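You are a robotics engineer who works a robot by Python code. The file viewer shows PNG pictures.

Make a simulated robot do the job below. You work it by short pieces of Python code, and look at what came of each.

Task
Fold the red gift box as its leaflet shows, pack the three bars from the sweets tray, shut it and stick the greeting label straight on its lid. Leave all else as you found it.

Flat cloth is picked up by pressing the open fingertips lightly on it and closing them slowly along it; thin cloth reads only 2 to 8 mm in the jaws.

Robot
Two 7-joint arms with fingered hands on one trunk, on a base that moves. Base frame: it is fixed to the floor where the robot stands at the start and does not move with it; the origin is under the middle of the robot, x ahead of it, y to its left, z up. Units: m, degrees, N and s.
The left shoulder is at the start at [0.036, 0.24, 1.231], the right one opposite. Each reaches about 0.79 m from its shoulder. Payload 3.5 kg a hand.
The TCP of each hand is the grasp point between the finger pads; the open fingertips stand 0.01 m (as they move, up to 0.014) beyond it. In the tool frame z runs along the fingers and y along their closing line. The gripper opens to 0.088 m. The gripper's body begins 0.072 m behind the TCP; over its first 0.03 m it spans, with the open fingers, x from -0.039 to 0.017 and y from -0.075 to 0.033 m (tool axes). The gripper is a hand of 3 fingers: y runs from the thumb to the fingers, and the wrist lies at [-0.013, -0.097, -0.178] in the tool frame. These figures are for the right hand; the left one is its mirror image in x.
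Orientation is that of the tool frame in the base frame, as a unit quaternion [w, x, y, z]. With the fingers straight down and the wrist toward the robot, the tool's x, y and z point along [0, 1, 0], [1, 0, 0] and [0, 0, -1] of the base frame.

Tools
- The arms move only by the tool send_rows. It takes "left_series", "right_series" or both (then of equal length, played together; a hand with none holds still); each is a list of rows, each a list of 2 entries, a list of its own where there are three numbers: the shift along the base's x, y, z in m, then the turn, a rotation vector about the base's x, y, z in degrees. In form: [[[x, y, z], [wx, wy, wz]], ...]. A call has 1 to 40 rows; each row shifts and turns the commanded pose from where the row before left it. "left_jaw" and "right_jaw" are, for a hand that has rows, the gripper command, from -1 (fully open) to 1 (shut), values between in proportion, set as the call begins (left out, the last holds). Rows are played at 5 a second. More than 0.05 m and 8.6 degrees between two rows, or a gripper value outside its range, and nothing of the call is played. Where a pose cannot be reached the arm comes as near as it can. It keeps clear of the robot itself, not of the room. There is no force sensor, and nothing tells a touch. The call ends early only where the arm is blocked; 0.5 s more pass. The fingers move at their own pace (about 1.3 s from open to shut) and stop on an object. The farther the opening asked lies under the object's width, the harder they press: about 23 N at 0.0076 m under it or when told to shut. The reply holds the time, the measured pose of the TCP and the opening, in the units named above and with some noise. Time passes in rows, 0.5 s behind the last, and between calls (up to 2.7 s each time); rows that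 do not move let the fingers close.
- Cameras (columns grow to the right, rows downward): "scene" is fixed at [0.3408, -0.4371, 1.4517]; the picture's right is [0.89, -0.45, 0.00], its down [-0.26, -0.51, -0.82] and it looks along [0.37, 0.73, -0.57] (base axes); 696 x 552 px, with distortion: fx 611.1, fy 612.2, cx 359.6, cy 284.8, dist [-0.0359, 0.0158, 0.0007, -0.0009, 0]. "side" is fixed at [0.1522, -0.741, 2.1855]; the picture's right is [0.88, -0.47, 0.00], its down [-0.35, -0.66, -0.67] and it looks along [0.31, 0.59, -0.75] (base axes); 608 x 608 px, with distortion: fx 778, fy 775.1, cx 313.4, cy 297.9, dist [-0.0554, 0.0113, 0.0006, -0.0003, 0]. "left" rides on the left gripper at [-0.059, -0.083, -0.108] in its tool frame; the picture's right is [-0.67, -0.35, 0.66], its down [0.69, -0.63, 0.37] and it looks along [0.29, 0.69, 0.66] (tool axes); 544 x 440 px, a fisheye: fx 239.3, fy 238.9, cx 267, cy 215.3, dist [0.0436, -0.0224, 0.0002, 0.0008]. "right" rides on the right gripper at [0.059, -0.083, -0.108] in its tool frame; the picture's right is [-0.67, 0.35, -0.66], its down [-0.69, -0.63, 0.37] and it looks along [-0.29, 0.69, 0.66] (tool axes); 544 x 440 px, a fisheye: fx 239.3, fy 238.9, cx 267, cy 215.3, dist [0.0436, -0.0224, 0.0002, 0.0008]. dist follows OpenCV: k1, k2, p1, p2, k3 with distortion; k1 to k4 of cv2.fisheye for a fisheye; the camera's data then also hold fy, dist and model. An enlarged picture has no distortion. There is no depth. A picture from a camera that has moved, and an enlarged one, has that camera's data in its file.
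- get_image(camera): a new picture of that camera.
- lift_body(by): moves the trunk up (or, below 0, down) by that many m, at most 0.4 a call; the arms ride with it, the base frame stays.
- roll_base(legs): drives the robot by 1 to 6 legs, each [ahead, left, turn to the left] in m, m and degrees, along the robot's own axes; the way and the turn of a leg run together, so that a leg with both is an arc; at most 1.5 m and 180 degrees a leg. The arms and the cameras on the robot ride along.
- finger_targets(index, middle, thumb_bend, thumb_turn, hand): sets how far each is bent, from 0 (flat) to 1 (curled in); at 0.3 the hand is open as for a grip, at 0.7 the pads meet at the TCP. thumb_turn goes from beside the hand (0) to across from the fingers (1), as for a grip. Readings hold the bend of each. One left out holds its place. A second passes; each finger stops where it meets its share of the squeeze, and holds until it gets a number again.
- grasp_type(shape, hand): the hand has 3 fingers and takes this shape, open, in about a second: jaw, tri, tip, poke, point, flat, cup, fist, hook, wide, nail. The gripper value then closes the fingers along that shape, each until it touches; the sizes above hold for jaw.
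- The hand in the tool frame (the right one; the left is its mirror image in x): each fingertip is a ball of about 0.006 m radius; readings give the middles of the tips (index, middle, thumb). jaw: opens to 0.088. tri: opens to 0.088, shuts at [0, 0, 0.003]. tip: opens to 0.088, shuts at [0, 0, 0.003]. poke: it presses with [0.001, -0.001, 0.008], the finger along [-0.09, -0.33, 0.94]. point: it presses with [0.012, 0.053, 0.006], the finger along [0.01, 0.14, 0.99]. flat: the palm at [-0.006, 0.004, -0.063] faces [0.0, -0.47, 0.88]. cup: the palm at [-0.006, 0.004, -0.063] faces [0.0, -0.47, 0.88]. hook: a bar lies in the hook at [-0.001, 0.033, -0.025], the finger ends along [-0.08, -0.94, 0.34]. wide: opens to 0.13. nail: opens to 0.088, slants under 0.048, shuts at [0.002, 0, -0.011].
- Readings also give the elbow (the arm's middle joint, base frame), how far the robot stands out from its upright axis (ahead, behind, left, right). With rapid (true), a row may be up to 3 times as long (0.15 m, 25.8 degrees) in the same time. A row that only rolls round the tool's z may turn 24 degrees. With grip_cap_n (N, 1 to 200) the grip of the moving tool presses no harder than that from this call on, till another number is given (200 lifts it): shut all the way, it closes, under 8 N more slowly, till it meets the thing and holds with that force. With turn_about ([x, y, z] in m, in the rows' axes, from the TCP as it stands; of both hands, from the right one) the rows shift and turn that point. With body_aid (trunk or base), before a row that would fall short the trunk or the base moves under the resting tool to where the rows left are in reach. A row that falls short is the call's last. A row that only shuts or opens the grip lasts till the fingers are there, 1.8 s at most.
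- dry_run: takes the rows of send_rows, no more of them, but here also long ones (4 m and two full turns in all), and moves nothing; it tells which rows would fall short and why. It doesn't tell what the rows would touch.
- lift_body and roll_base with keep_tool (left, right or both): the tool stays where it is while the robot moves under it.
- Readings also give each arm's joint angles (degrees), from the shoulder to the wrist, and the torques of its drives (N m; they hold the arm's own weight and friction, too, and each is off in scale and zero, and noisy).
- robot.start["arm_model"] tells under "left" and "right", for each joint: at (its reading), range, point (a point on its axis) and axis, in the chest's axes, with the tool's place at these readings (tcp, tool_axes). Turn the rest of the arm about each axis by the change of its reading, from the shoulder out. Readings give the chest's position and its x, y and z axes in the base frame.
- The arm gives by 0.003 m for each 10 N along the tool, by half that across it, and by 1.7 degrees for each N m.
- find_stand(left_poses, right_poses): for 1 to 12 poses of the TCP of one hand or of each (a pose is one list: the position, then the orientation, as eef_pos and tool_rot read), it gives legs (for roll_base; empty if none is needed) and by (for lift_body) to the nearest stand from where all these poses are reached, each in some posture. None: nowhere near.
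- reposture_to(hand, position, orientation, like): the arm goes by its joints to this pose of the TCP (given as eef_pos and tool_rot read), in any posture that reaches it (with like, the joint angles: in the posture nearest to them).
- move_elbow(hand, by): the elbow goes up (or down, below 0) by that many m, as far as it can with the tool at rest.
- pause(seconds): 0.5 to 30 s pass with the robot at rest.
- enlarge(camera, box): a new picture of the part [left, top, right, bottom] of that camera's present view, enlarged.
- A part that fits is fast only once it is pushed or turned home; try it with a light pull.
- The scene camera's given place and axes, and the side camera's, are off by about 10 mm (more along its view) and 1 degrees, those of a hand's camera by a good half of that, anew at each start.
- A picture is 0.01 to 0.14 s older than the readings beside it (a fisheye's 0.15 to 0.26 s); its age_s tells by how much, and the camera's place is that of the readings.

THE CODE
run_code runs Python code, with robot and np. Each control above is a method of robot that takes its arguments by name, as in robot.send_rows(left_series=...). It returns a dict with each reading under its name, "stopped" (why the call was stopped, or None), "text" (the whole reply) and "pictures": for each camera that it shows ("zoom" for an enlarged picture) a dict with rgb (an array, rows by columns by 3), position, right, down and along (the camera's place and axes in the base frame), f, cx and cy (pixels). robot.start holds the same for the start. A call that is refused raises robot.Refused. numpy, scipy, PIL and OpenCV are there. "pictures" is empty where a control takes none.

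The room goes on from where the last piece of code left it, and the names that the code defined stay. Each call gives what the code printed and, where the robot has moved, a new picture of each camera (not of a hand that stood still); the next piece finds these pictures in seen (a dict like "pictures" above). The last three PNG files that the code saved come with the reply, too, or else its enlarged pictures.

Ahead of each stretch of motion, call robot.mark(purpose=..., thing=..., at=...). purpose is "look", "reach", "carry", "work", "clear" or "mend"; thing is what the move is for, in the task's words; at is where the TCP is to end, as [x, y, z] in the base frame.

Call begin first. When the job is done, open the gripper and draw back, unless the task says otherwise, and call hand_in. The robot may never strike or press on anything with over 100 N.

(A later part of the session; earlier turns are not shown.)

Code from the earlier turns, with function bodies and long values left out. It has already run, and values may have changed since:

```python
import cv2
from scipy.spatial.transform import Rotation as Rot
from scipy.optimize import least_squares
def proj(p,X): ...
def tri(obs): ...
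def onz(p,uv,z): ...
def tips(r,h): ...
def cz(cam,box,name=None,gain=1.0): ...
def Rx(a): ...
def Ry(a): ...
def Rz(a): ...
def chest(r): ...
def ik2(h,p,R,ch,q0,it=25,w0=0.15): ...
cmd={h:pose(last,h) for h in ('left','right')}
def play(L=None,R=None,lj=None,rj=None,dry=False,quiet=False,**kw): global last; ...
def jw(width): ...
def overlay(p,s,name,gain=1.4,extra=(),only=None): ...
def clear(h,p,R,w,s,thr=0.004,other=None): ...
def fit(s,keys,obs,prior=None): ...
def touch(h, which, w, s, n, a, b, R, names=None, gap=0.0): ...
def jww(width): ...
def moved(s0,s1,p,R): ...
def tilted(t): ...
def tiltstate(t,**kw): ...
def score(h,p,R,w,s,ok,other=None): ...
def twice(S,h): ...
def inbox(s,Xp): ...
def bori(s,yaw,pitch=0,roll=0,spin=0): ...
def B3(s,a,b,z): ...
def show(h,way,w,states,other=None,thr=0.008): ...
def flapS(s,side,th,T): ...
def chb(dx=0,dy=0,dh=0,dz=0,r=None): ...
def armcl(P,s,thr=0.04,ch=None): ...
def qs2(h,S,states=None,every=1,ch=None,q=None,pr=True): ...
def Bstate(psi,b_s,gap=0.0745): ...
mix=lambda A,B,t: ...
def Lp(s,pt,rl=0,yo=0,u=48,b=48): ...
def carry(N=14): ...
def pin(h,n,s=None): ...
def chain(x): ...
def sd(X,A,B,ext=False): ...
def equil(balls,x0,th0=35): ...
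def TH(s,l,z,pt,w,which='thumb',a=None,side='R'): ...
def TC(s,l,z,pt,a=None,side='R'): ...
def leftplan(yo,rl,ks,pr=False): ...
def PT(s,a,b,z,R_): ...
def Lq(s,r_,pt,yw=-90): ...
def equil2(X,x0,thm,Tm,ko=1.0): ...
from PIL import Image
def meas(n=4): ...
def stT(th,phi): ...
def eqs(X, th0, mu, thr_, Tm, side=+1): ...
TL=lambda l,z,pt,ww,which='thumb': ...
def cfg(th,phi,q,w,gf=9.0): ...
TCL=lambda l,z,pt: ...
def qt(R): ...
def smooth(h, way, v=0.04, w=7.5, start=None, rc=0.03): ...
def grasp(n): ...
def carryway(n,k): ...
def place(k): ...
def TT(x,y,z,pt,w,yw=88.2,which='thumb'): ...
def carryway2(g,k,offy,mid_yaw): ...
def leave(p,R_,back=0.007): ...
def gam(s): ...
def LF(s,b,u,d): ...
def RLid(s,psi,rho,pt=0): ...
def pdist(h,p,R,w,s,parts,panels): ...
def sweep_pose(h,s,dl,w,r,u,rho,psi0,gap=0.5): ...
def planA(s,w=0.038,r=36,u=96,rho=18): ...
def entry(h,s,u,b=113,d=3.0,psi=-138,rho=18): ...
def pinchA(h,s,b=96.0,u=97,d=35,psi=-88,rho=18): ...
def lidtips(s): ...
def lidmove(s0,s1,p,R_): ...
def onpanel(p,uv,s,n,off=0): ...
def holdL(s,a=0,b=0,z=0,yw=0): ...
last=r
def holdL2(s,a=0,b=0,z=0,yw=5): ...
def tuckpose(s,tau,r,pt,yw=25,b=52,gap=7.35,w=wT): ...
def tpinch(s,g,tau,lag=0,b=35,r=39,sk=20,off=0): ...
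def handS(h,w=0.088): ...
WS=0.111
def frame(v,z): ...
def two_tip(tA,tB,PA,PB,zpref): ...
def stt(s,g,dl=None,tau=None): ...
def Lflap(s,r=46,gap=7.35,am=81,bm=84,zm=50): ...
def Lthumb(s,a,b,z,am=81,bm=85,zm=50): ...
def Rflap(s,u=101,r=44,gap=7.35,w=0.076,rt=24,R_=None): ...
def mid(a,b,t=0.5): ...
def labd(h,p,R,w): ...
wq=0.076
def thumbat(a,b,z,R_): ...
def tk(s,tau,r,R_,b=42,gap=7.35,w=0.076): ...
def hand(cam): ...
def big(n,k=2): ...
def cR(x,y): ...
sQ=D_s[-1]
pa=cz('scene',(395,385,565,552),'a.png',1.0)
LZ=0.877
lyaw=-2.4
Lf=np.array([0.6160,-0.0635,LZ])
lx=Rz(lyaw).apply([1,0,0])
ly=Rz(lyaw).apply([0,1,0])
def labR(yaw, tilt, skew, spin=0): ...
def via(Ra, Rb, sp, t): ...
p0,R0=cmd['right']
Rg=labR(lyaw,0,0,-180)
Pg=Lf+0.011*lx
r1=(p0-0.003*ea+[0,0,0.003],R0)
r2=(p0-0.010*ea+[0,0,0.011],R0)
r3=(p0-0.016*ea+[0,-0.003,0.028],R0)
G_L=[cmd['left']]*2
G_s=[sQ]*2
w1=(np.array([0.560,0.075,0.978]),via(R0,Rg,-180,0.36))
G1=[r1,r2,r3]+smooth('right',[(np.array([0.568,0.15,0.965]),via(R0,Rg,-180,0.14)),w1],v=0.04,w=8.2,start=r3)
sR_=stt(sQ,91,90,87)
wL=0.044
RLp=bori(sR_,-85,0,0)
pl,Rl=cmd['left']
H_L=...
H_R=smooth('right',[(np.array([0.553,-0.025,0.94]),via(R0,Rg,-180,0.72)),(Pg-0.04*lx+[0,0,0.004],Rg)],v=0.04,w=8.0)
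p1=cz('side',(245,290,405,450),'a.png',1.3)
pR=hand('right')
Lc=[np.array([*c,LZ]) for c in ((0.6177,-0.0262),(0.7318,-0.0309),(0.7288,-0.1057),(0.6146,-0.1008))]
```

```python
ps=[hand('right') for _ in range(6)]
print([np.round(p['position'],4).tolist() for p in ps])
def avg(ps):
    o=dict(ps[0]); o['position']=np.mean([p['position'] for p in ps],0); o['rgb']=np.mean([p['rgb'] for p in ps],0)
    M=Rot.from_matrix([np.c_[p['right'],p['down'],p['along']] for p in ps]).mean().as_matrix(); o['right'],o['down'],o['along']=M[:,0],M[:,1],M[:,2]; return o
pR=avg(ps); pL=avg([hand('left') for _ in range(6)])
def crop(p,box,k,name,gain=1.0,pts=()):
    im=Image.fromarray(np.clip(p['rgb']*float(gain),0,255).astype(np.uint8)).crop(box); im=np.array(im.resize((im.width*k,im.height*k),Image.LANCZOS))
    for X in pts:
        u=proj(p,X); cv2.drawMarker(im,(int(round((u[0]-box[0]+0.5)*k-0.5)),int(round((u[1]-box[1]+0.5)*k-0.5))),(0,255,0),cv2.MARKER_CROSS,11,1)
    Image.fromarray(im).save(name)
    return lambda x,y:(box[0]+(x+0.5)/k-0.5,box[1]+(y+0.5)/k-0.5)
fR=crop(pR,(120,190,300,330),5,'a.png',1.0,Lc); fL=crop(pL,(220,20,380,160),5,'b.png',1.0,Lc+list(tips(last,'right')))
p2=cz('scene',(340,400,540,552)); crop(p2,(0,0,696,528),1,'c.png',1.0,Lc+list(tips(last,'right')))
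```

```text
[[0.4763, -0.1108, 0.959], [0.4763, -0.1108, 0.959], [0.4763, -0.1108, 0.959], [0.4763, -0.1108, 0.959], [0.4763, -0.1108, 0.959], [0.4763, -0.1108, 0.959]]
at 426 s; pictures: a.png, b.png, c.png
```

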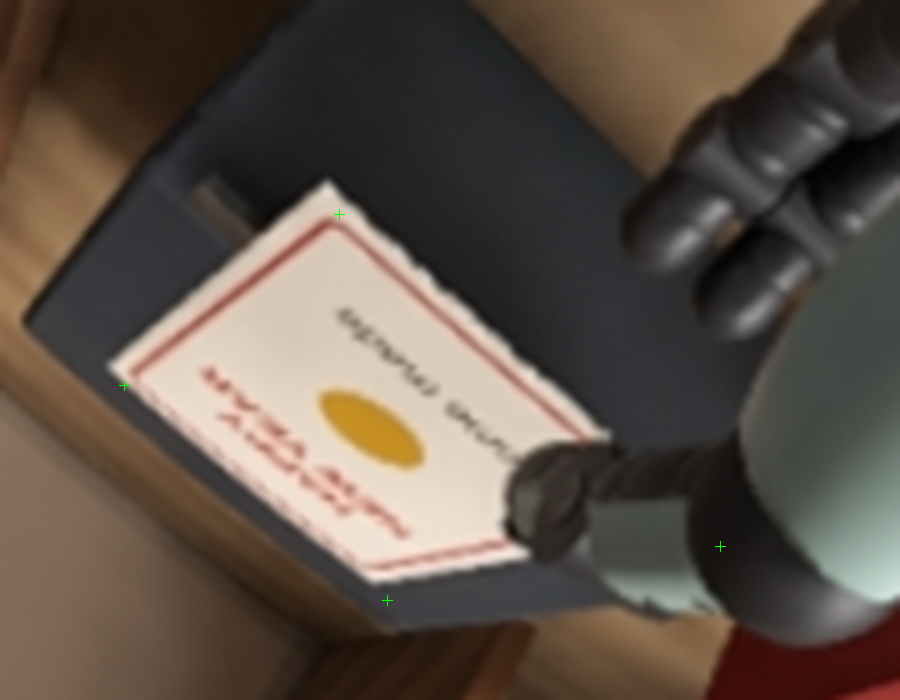

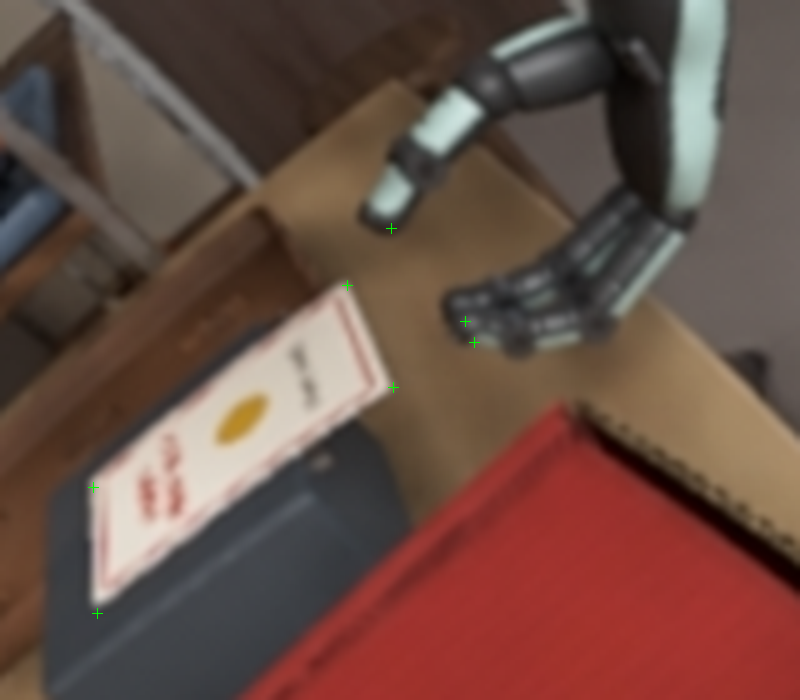

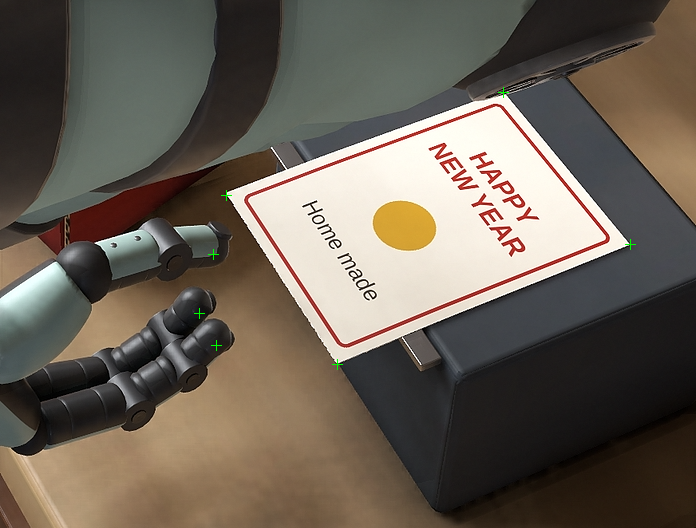

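```python
oR_=[((0,-37.5),fR(327,182)),((114,-37.5),fR(110,367)),((114,37.5),fR(372,583))]
def labfit(obs,x0,free=(0,1,2,3)):
    # x: front-edge middle (m), yaw, tilt (far end down), roll
    def mk(v):
        x=np.array(x0,float); x[list(free)]+=v*np.array([1e-3]*3+[1]*3)[list(free)]; return x
    def res(v):
        x=mk(v); R_=Rz(x[3])*Ry(x[4])*Rx(x[5])
        return np.r_[np.concatenate([w*(proj(p,x[:3]+R_.apply([ab[0]/1000,ab[1]/1000,0]))-np.array(uv)) for p,ab,uv,w in obs]),v*0.01]
    r_=least_squares(res,np.zeros(len(free)),loss='soft_l1'); print(np.round(mk(r_.x),4),np.round(r_.fun[:2*len(obs)],1)); return mk(r_.x)
x=labfit([(pR,ab,uv,1) for ab,uv in oR_],[*Lf,lyaw,0,0])
x=labfit([(pR,ab,uv,1) for ab,uv in oR_],[*Lf,lyaw,0,0],free=(1,2))
for nm,a,b in (('thumb',fL(381,215),(214,243)),('index',fL(457,300),(216,338)),('middle',fL(463,328),(198,305))):
    print(nm,tri([(pL,a),(p2,b)]))
print(tips(last,'right'),cmd['right'][0])
for a,b in ((fL(345,284),(337,361)),(fL(393,387),(226,193)),(fL(97,607),(504,93)),(fL(90,483),(630,244))): print(tri([(pL,a),(p2,b)]))
```

```text
[ 0.6141 -0.0674  0.8763 -3.0738  0.      0.    ] [-0.2  0.3 -0.1 -0.7  0.4  0.2]
[ 0.616  -0.0678  0.8754 -2.4     0.      0.    ] [-1.2  0.1  0.6 -0.3  1.   0.1]
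thumb (array([ 0.5907, -0.0617,  0.9056]), [0.0002, 0.0002])
index (array([ 0.5896, -0.0679,  0.8655]), [0.0004, 0.0004])
middle (array([ 0.5923, -0.053 ,  0.8642]), [0.0005, 0.0005])
[[ 0.5913 -0.0661  0.859 ]
 [ 0.5928 -0.0522  0.8587]
 [ 0.5907 -0.0617  0.9003]] [ 0.587  -0.0623  0.881 ]
(array([ 0.6148, -0.1005,  0.8779]), [0.0, 0.0])
(array([ 0.6179, -0.0258,  0.8774]), [0.0002, 0.0002])
(array([ 0.731 , -0.0322,  0.878 ]), [0.0002, 0.0002])
(array([ 0.7283, -0.1065,  0.8785]), [0.0004, 0.0004])
at 426 s; pictures: none, as the robot has not moved
```

```python
Pg=np.array([0.6245,-0.0652,0.8757])
S=[mid(cmd['right'],(Pg,Rg),t) for t in (0.2,0.55,0.85,1.0)]
S=[(np.array([p[0],p[1],Pg[2]+(0.002 if i==0 else 0)]),R_) for i,(p,R_) in enumerate(S)]
robot.mark(purpose='reach',thing='greeting label',at=Pg.tolist())
r=play(L=[cmd['left']],R=S,lj=jw(wL),quiet=True)
r=play(R=[cmd['right']],rj=1.0)
print(last['right_fingertips'],last['left_fingertips'])
pR=hand('right'); pL=hand('left')
fR=crop(pR,(100,170,320,350),4,'a.png',1.0,Lc); fL=crop(pL,(220,20,380,160),5,'b.png',1.0,Lc)
p2=cz('scene',(360,400,560,552)); crop(p2,(0,0,696,528),1,'c.png',1.0,Lc)
```

```text
left p [0.6585 0.2246 0.9378] err mm [ 0.3 -0.1  0.8] deg [ 0.   0.6 -0.1] w 0.0432 elb [0.3751, 0.4231, 1.0995] q [ 52  38 -41  79 111 -86 -24]
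right p [ 0.6258 -0.0638  0.8753] err mm [ 1.3  1.4 -0.4] deg [ 0.3 -0.2  0.2] w 0.0001 elb [0.5701, -0.1919, 1.1844] q [  83   27 -128  115   54 -111    8]
[[0.0044, 0.0019, 0.0026], [-0.0088, 0.0017, 0.0032], [0.0, -0.005, 0.0024]] [[-0.0047, 0.0281, 0.0033], [0.0086, 0.0288, 0.0029], [0.0, -0.0283, 0.0026]]
at 429 s; pictures: scene, right, left, side, a.png, b.png, c.png
```

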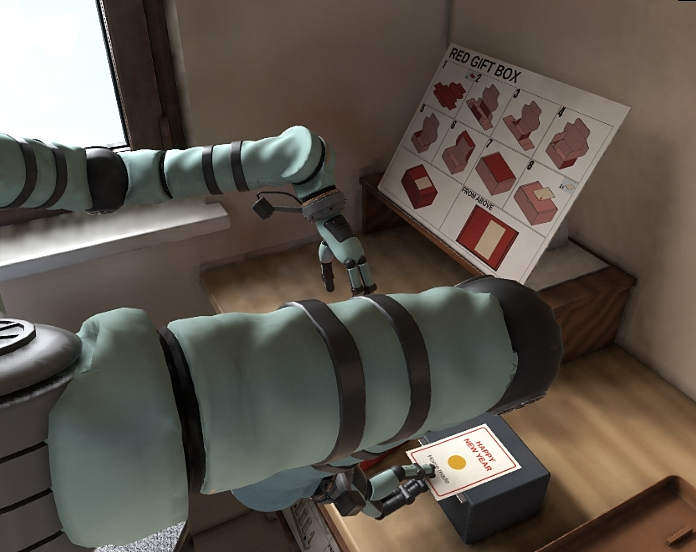

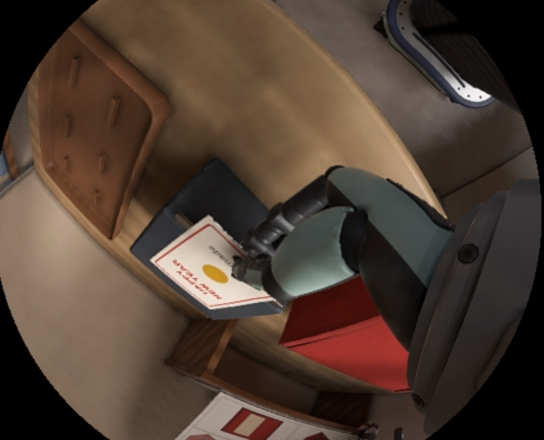

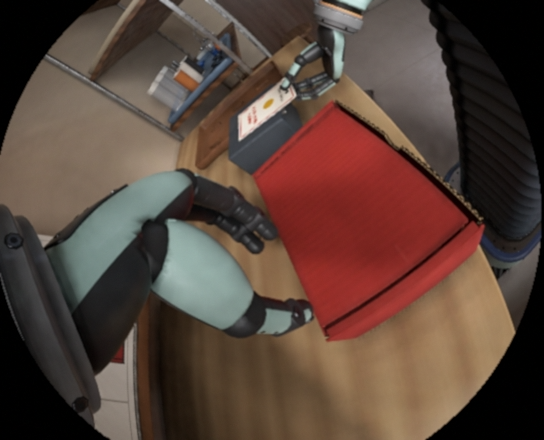

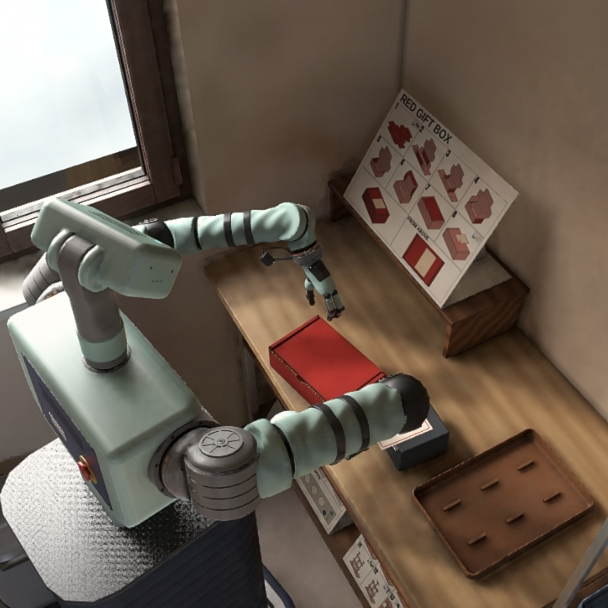

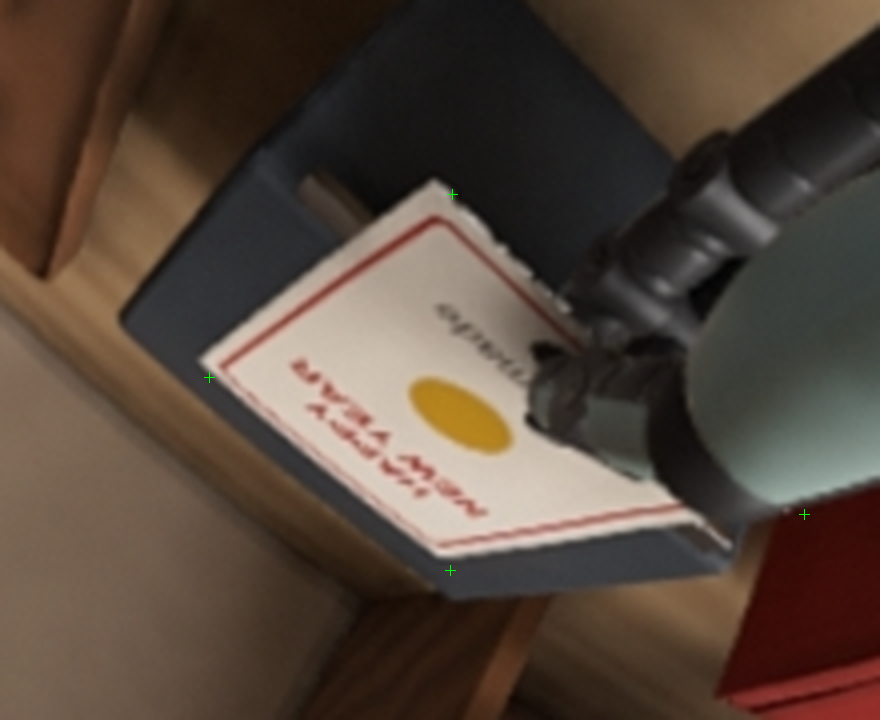

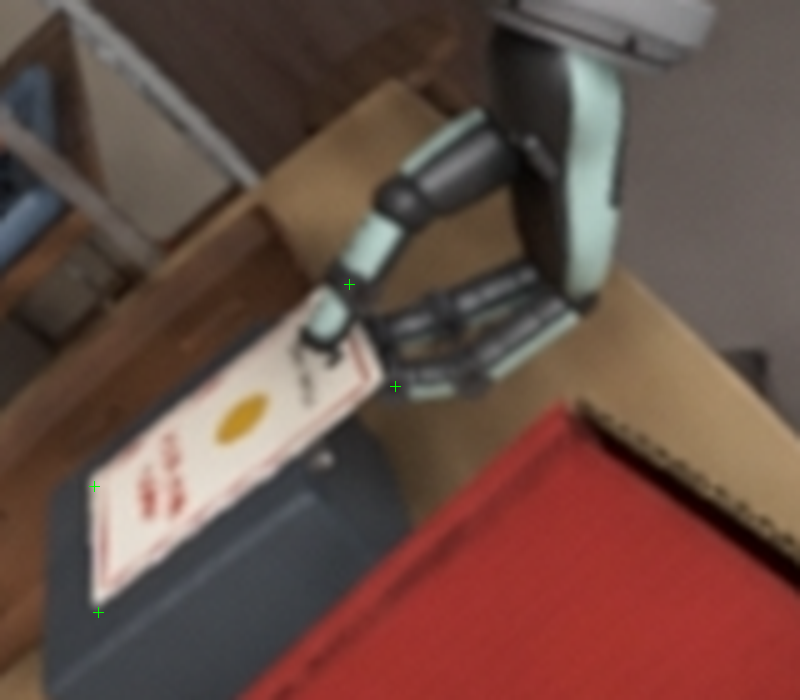

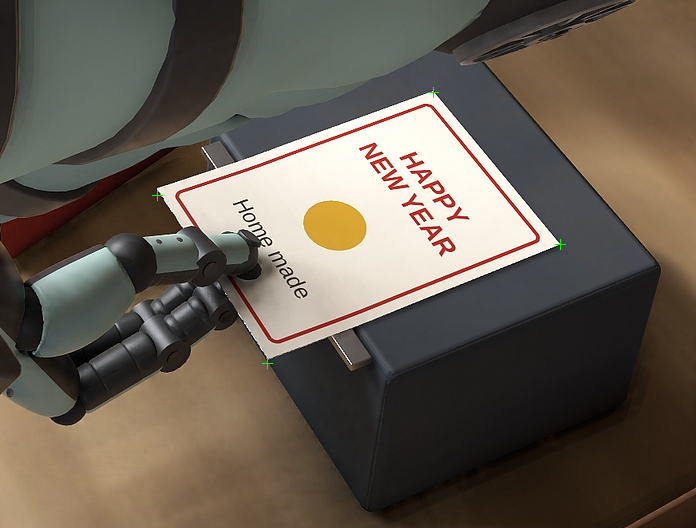

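```python
far=Lf+0.114*lx
def tiltabout(P,X,ax,deg):
    D=Rot.from_rotvec(np.array(ax)*np.radians(deg)); return (X+D.apply(P[0]-X),D*P[1])
S=[tiltabout((Pg,Rg),far,ly,d) for d in (1.5,4.5,8,12,15)]
S[-1]=(S[-1][0]+[0,0,0.002],S[-1][1])
robot.mark(purpose='carry',thing='greeting label',at=S[-1][0].tolist())
r=play(R=S)
print(last['right_fingertips'])
pR=hand('right'); pL=hand('left')
fR=crop(pR,(100,170,320,350),4,'a.png',1.0); fL=crop(pL,(220,20,380,160),5,'b.png',1.0,Lc)
p2=cz('scene',(360,400,560,552)); crop(p2,(0,0,696,528),1,'c.png',1.0,Lc)
```

```text
left p [0.6582 0.2247 0.938 ] err mm [ 0. -0.  1.] deg [ 0.   0.6 -0.1] w 0.0432 elb [0.3761, 0.4251, 1.0946] q [ 52  38 -41  79 111 -86 -24]
right p [ 0.6288 -0.0643  0.9055] err mm [1.  1.  0.5] deg [-0.1  0.1  0.1] w 0.0001 elb [0.5769, -0.2164, 1.2539] q [  93   35 -124  122   58  -89   -9]
[[0.0044, 0.0019, 0.0026], [-0.0111, 0.0007, 0.003], [0.0, -0.005, 0.0024]]
at 430 s; pictures: scene, right, side, a.png, b.png, c.png
```

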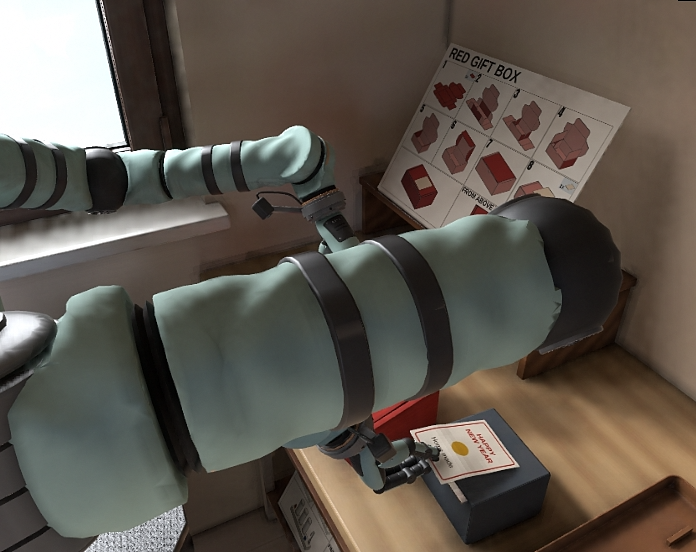

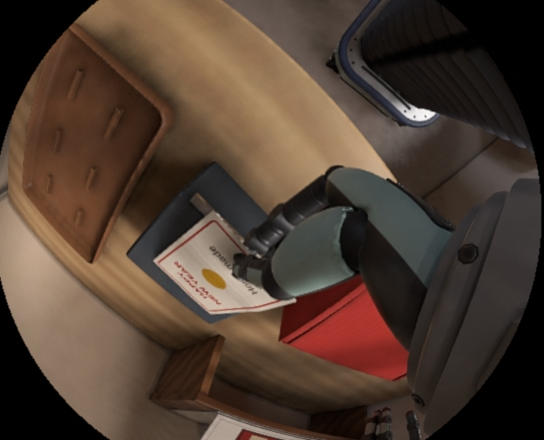

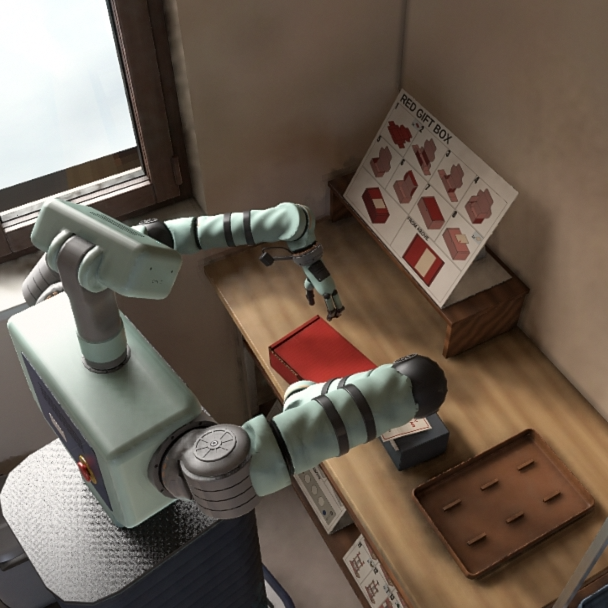

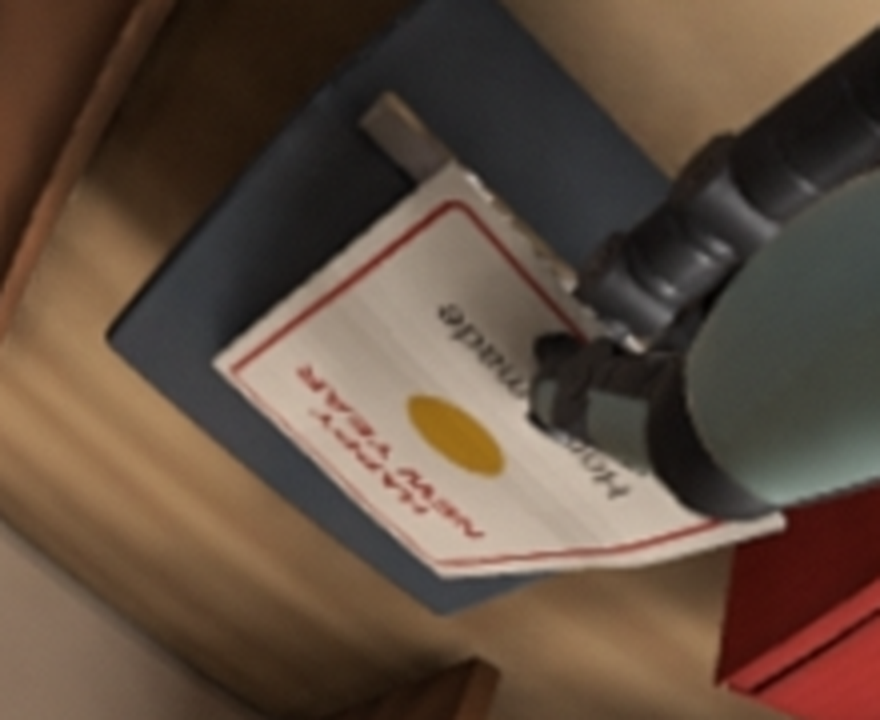

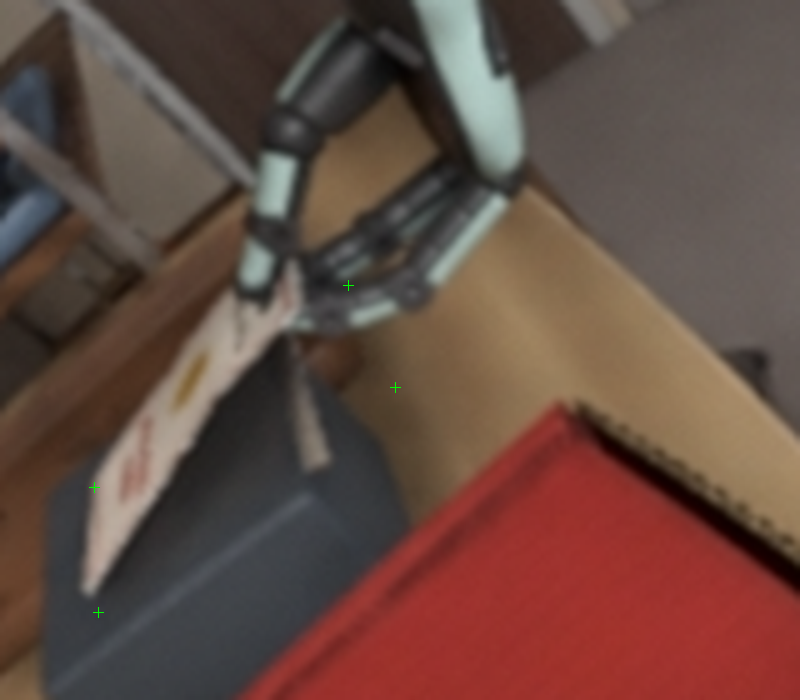

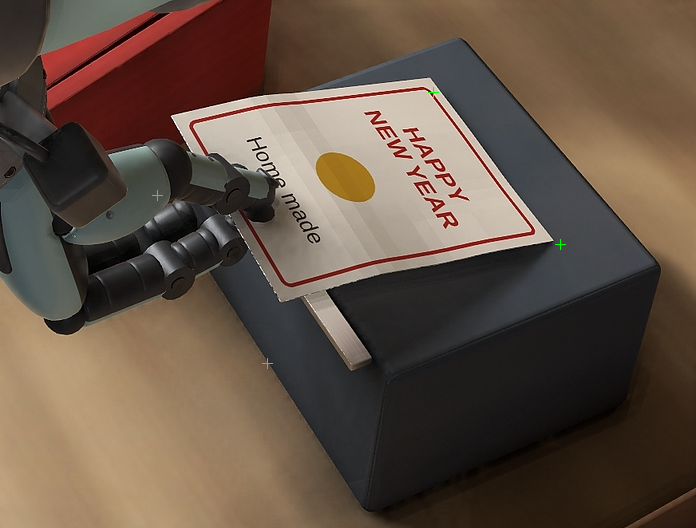

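```python
Rcar=labR(lyaw+3,11,0,-180)
S=smooth('right',[(cmd['right'][0]+[-0.004,0.008,0.036],Rcar)],v=0.014,w=4)
robot.mark(purpose='carry',thing='greeting label',at=S[-1][0].tolist())
r=play(R=S,grip_cap_n=10)
print(len(S),last['right_fingertips'])
pR=hand('right'); pL=hand('left')
fR=crop(pR,(100,170,320,350),4,'a.png',1.0); fL=crop(pL,(200,10,360,150),5,'b.png',1.0)
p2=cz('scene',(370,360,570,520),'c.png')
```

```text
left p [0.6581 0.2246 0.9379] err mm [-0.1 -0.1  0.9] deg [ 0.   0.6 -0.1] w 0.0432 elb [0.3761, 0.4251, 1.0946] q [ 52  38 -41  79 111 -86 -24]
right p [ 0.6245 -0.0553  0.9414] err mm [0.7 2.  0.4] deg [ 0.1 -0.2  0.1] w 0.0001 elb [0.5754, -0.2137, 1.2747] q [  97   36 -124  128   60  -95   -6]
4 [[0.003, 0.0022, 0.003], [-0.0091, 0.0013, 0.0028], [0.0004, -0.0062, 0.002]]
at 432 s; pictures: scene, right, side, a.png, b.png, c.png
```

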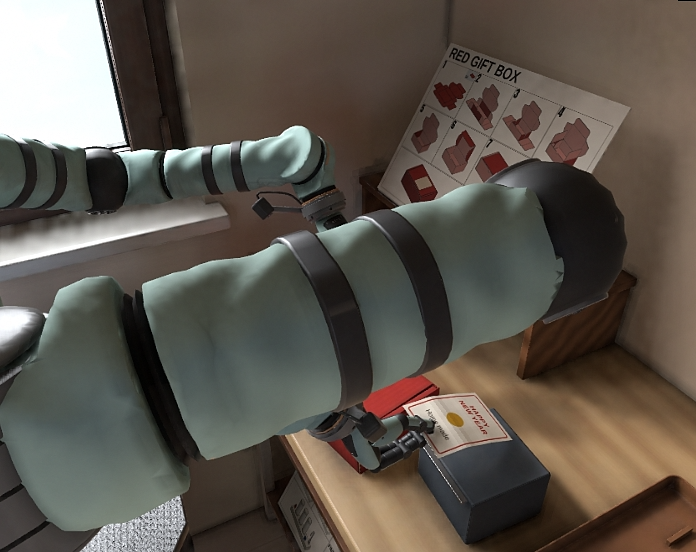

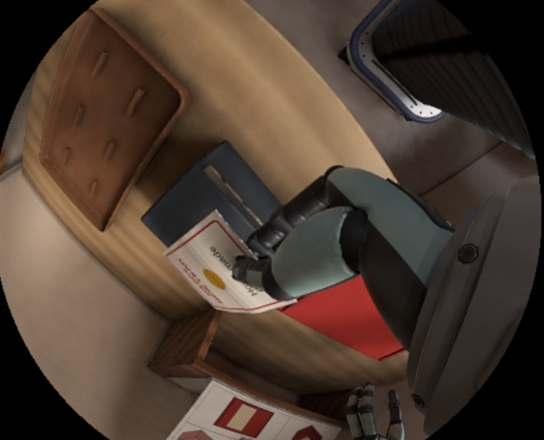

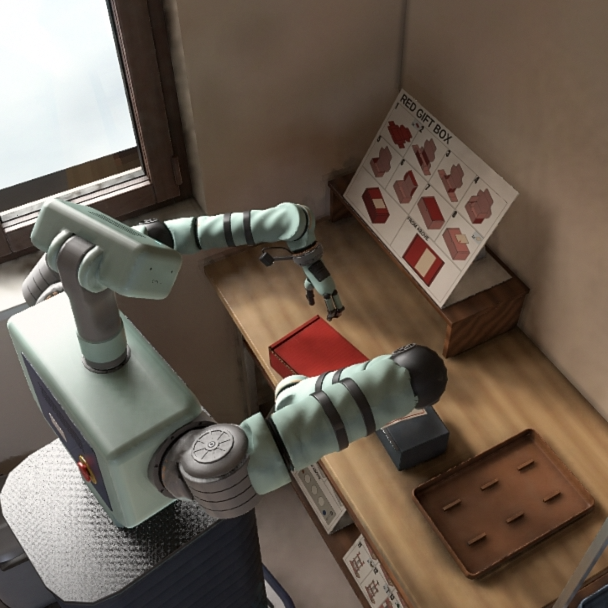

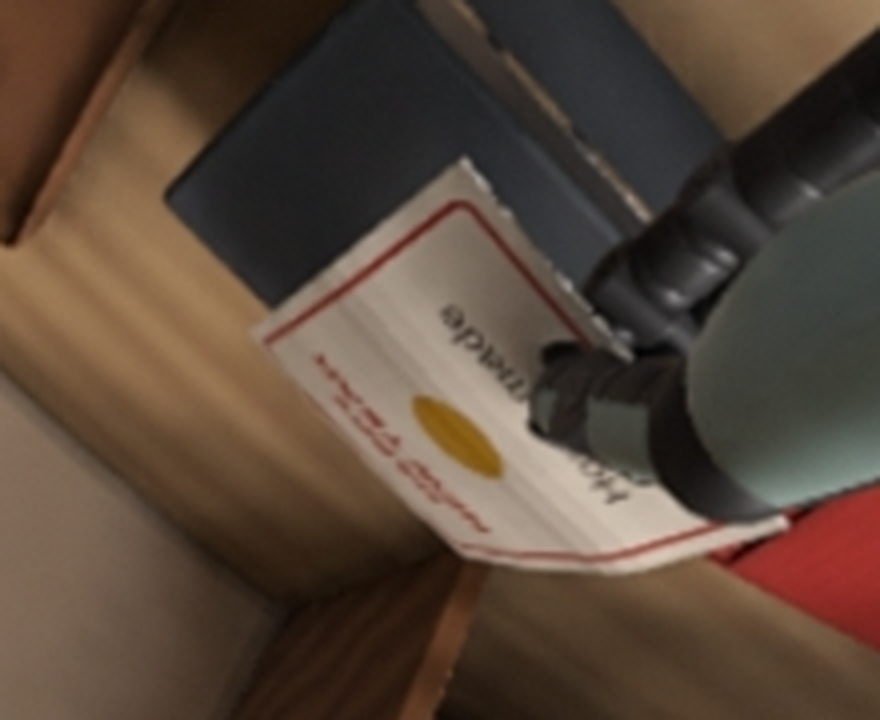

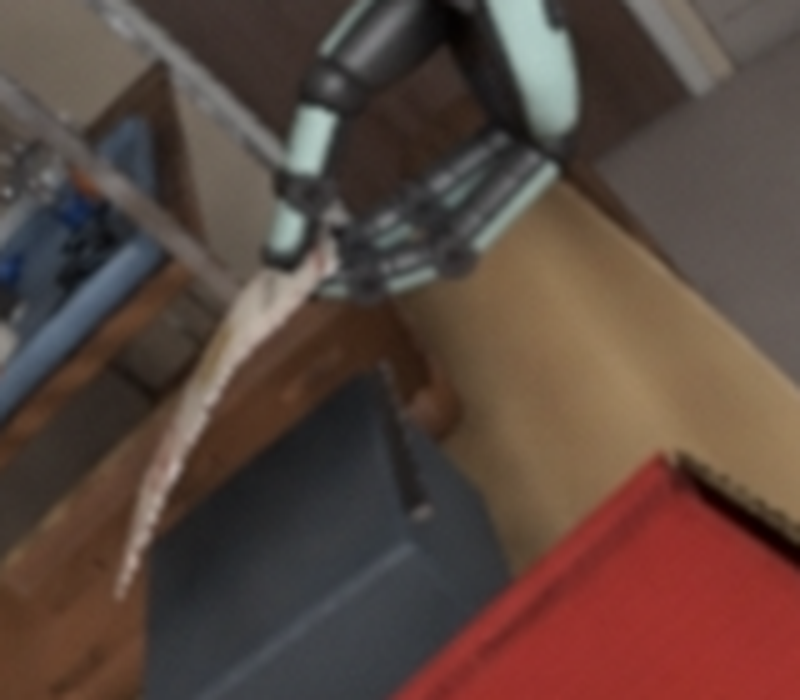

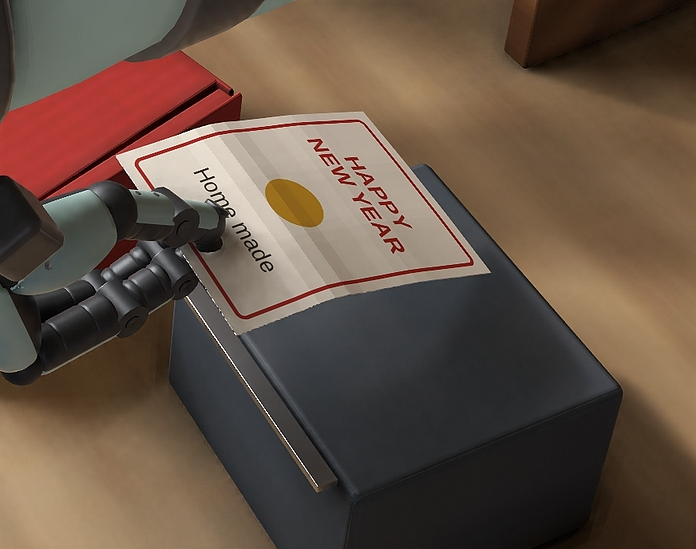

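```python
LW=75.3; LL=114.0
def labpt(x,s,t):
    # x: front-edge middle, yaw, tilt, roll, bend; the sheet bends from 33 mm on, most near the root
    R_=Rz(x[3])*Ry(x[4])*Rx(x[5]); ss=np.linspace(0,s,40); u=np.clip((ss-33)/(LL-33),0,1); th=np.radians(x[6])*(1-(1-u)**3)
    return np.array(x[:3])+R_.apply([np.trapz(np.cos(th),ss)/1000,t/1000,-np.trapz(np.sin(th),ss)/1000])
if not hasattr(np,'trapz'): np.trapz=np.trapezoid
def labfit2(obs,x0,free=range(7)):
    free=list(free)
    def mk(v):
        x=np.array(x0,float); x[free]+=v*np.array([1e-3]*3+[1]*4)[free]; return x
    def res(v):
        x=mk(v); return np.r_[np.concatenate([w*(proj(p,labpt(x,*ab))-np.array(uv)) for p,ab,uv,w in obs]),v*0.01]
    r_=least_squares(res,np.zeros(len(free)),loss='soft_l1'); print(np.round(mk(r_.x),4),np.round(r_.fun[:2*len(obs)],1)); return mk(r_.x)
h_=LW/2
print('circle on label',onz(pa,(271,252),LZ), (onz(pa,(271,252),LZ)-Lf)@np.c_[lx,ly]*1000)
oS=[(p2,(0,h_),(116,154),0.4),(p2,(LL,h_),(362,111),0.4),(p2,(LL,-h_),(491,273),0.4),(p2,(0,-h_),(238,335),0.4)]
oRr=[(pR,(0,-h_),fR(464,157),1),(pR,(LL,-h_),fR(252,330),1),(pR,(LL,h_),fR(468,560),1),(pR,(0,h_),fR(790,522),1)]
oLl=[(pL,(LL,h_),fL(120,600),1),(pL,(0,h_),fL(335,268),0.5)]
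x0=[0.613,-0.055,0.945,0,11,5,25]
xa=labfit2(oS+oLl,x0); xb=labfit2(oRr,x0); xc=labfit2(oS+oLl+oRr,x0)
for x in (xa,xb,xc): print([np.round(labpt(x,s_,t),4).tolist() for s_,t in ((0,h_),(0,-h_),(LL,h_),(LL,-h_))])
print(cmd['right'][0])
```

```text
circle on label [ 0.6655 -0.0649  0.877 ] [49.544   0.7065]
[ 0.6164 -0.0541  0.9441 -0.1177 -0.6278  7.6832 31.1109] [ 0.5  0.6  0.1  0.3 -0.6 -0.3 -0.2 -0.2 -0.6  0.3 -0.2 -0.7]
[  0.6167  -0.0571   0.9413  -1.7365 -11.2202   7.583   47.6543] [ 0.2 -0.2 -0.2  0.4  0.3 -0.4 -0.2  0.2]
[ 0.6157 -0.0565  0.943  -0.4896 -4.998   7.1642 37.2479] [ 1.   4.   0.6  1.9  0.5  1.1  0.8  2.9 -0.4 -1.7  0.3 -0.8  0.4  1.8  0.3  2.1  1.   0.4  1.7  2.2]
[[0.6164, -0.0168, 0.9491], [0.6164, -0.0914, 0.9391], [0.7233, -0.0128, 0.9188], [0.7232, -0.0874, 0.9088]]
[[0.6168, -0.0198, 0.9461], [0.6165, -0.0945, 0.9364], [0.7208, -0.0169, 0.9201], [0.7205, -0.0915, 0.9103]]
[[0.6156, -0.0191, 0.9477], [0.6158, -0.0938, 0.9383], [0.7218, -0.0154, 0.9197], [0.722, -0.0901, 0.9104]]
[ 0.6238 -0.0573  0.941 ]
at 432 s; pictures: none, as the robot has not moved
```

```python
H=cv2.getPerspectiveTransform(np.float32([(188,238),(342,341),(258,481),(111,372)]),np.float32([(70.5,108.4),(70.5,-108.4),(-70.5,-108.4),(-70.5,108.4)]))
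cl=cv2.perspectiveTransform(np.float32([[(239,292),(294,328),(228,441),(177,402)]]),H)[0]; print(np.round(cl),cl.mean(0))
pc2=cz('side',(390,220,460,295),'a.png',1.3)
p5=cz('side',(262,305,392,435),'b.png',1.3)
fL=crop(pL,(240,85,500,355),3,'c.png',1.3)
```

```text
[[ 56.  22.]
 [ 57. -55.]
 [-58. -56.]
 [-57.  20.]] [ -0.4236 -17.1966]
at 432 s; pictures: a.png, b.png, c.png
```

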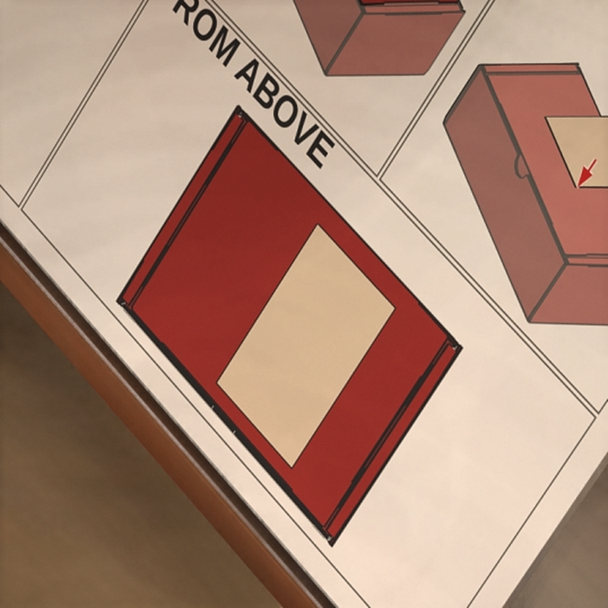

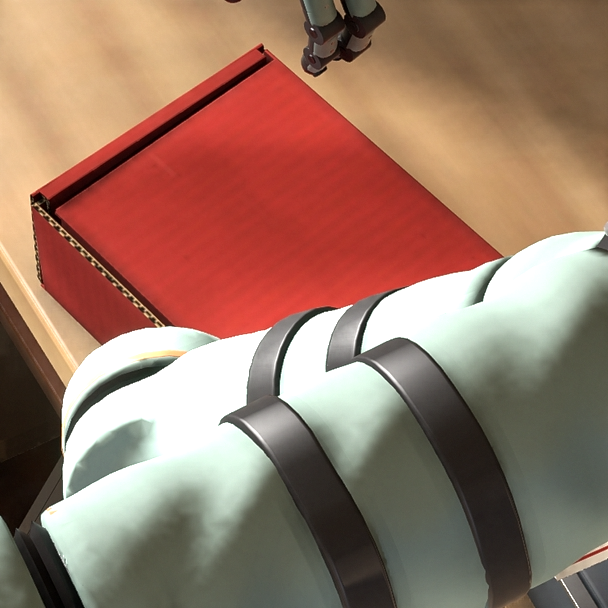

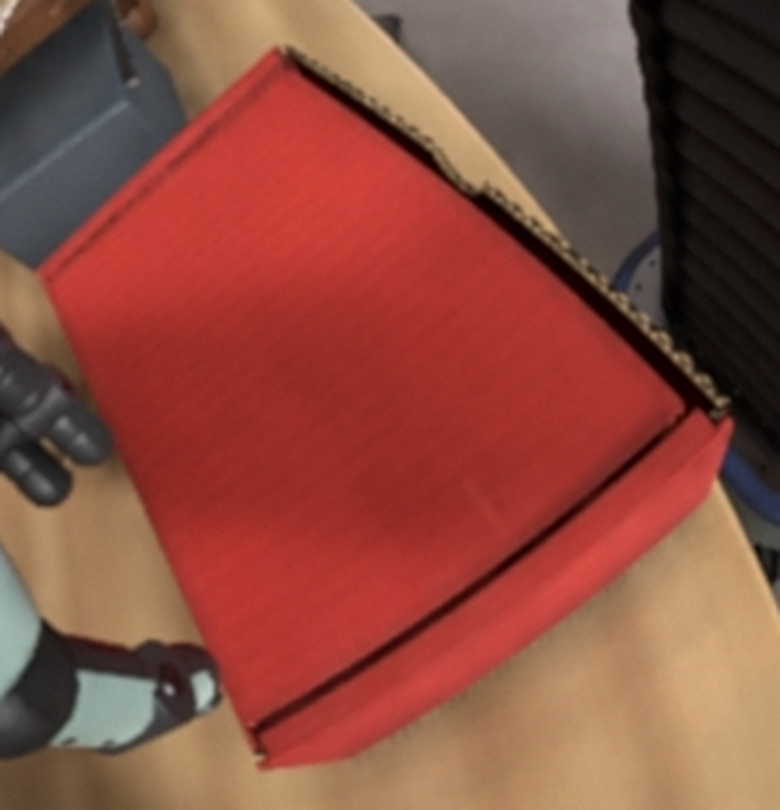

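```python
H=cv2.getPerspectiveTransform(np.float32([(238,105),(463,347),(332,546),(116,301)]),np.float32([(71,109),(71,-109),(-71,-109),(-71,109)]))
cl=cv2.perspectiveTransform(np.float32([[(318,224),(395,307),(293,468),(216,382)]]),H)[0]; print(np.round(cl),cl.mean(0))
oLb=[(pL,'oR',(-70.5,-175,-1.3),fL(278,47)),(pL,'oR',(70.5,-175,-1.3),fL(38,272)),(pL,'oL',(-70.5,175,-1.3),fL(733,420)),(pL,'oL',(70.5,175,-1.3),fL(262,770)),(pL,'lid',(270,97,-1.3),fL(686,410)),(pL,'lid',(270,-97,-1.3),fL(290,68)),(pL,'oL',(-70.5,107,-1.3),fL(712,493))]
oSb=[(p5,'oL',(-70.5,175,-1.3),(30,196)),(p5,'oL',(70.5,175,-1.3),(260,44)),(p5,'lid',(270,97,-1.3),(55,211)),(p5,'lid',(137,97,-1.3),(272,60))]
s1=fit(sR_,['x','y','yaw','lid'],oLb); s2=fit(sR_,['x','y','yaw','lid'],oSb); sS=fit(sR_,['x','y','yaw','lid'],oLb+oSb); print(gam(sS))
```

```text
[[ 57.  17.]
 [ 57. -57.]
 [-57. -58.]
 [-57.  18.]] [  0.092  -19.9483]
{'x': 0.6255, 'y': 0.1418, 'yaw': 12.8, 'lid': 92.4} res [ 2  0  1  1  1  0  1 -1 -2  0 -2  1 -1  1]
{'x': 0.6241, 'y': 0.1466, 'yaw': 12.5, 'lid': 94.8} res [-4  1 -1  1  1  0  2 -3]
{'x': 0.625, 'y': 0.1438, 'yaw': 13.3, 'lid': 92.5} res [ 2  1  1  2  3  0  4  1  1  1 -1  2  1  2  0  7  0  5  4 -1  3  1]
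91.19192089037674
at 432 s; pictures: none, as the robot has not moved
```

```python
sS.update(x=0.6265,y=0.1445,yaw=12.6); sS=stt(sS,90.8)
Pc,Rc_=cmd['right']
Rl=Rz(xc[3])*Ry(xc[4])*Rx(xc[5])   # tab frame now
farM=labpt(xc,LL,0)
def placepose(yaw,dtilt,X,droll=0):
    Rn=Rz(yaw)*Ry(xc[4]+dtilt)*Rx(droll); D=Rn*Rl.inv()
    return (np.array(X)+D.apply(Pc-farM),D*Rc_)
PP=placepose(sS['yaw'],4,B3(sS,59,-19,69.5+9)); print(inbox(sS,PP[0]))
print(clear('right',*PP,0.0,sS,0.02,other=(*cmd['left'],wL)))
S=smooth('right',[(np.array([0.606,0.03,0.94]),mix(Rc_,PP[1],0.55)),(PP[0]+[0,-0.015,0.008],PP[1]),PP],v=0.024,w=4,rc=0.03)
qs2('right',S,sS,every=3)
d=play(R=S,dry=True)
if 'every row is in reach' in d['text']:
    robot.mark(purpose='carry',thing='greeting label',at=PP[0].tolist())
    r=play(R=S)
    pR=hand('right'); pL=hand('left')
    tg=[B3(sS,a,b,69.5) for a in (-55,59) for b in (-19+h_,-19-h_)]
    fR=crop(pR,(100,170,340,390),4,'a.png',1.0,tg); fL=crop(pL,(220,60,500,355),3,'b.png',1.2,tg)
    p5=cz('side',(262,305,402,445),'c.png',1.0); print(last['right_fingertips'])
```

```text
[-37. -20. 112.]
{'index-front': 17, 'middle-front': 3, 'middle-lid': 9, 'middle-tuck': 9}
2 [ 0.613 -0.002  0.94 ] [  86   33 -108  123   67 -105  -18] err 0.000 elb [ 0.58 -0.21  1.22] wr [0.46 0.   1.07] {}
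5 [0.601 0.064 0.931] [  78   24  -97  113   70 -112  -29] err 0.000 elb [ 0.57 -0.18  1.17] wr [0.45 0.06 1.07] {}
8 [0.595 0.117 0.914] [  72   15  -91  102   67 -114  -39] err 0.000 elb [ 0.55 -0.15  1.13] wr [0.45 0.11 1.05] {}
9 rows; every row is in reach
right fingertips at the last pose, as now bent (base frame): [[0.598, 0.115, 0.911], [0.596, 0.127, 0.911], [0.598, 0.119, 0.919]]
left p [0.658  0.2251 0.9379] err mm [-0.2  0.4  0.9] deg [ 0.   0.6 -0.1] w 0.0432 elb [0.3761, 0.4251, 1.0946] q [ 52  38 -41  79 111 -86 -24]
right p [0.594  0.1175 0.9121] err mm [-0.7  0.7 -1.6] deg [-0.1 -0.2  0. ] w 0.0001 elb [0.546, -0.0788, 1.2376] q [  97    9 -113  102   75  -90  -27]
[[0.0042, 0.0018, 0.0033], [-0.0091, 0.0013, 0.0028], [-0.0005, -0.007, 0.0027]]
at 434 s; pictures: scene, right, side, a.png, b.png, c.png
```

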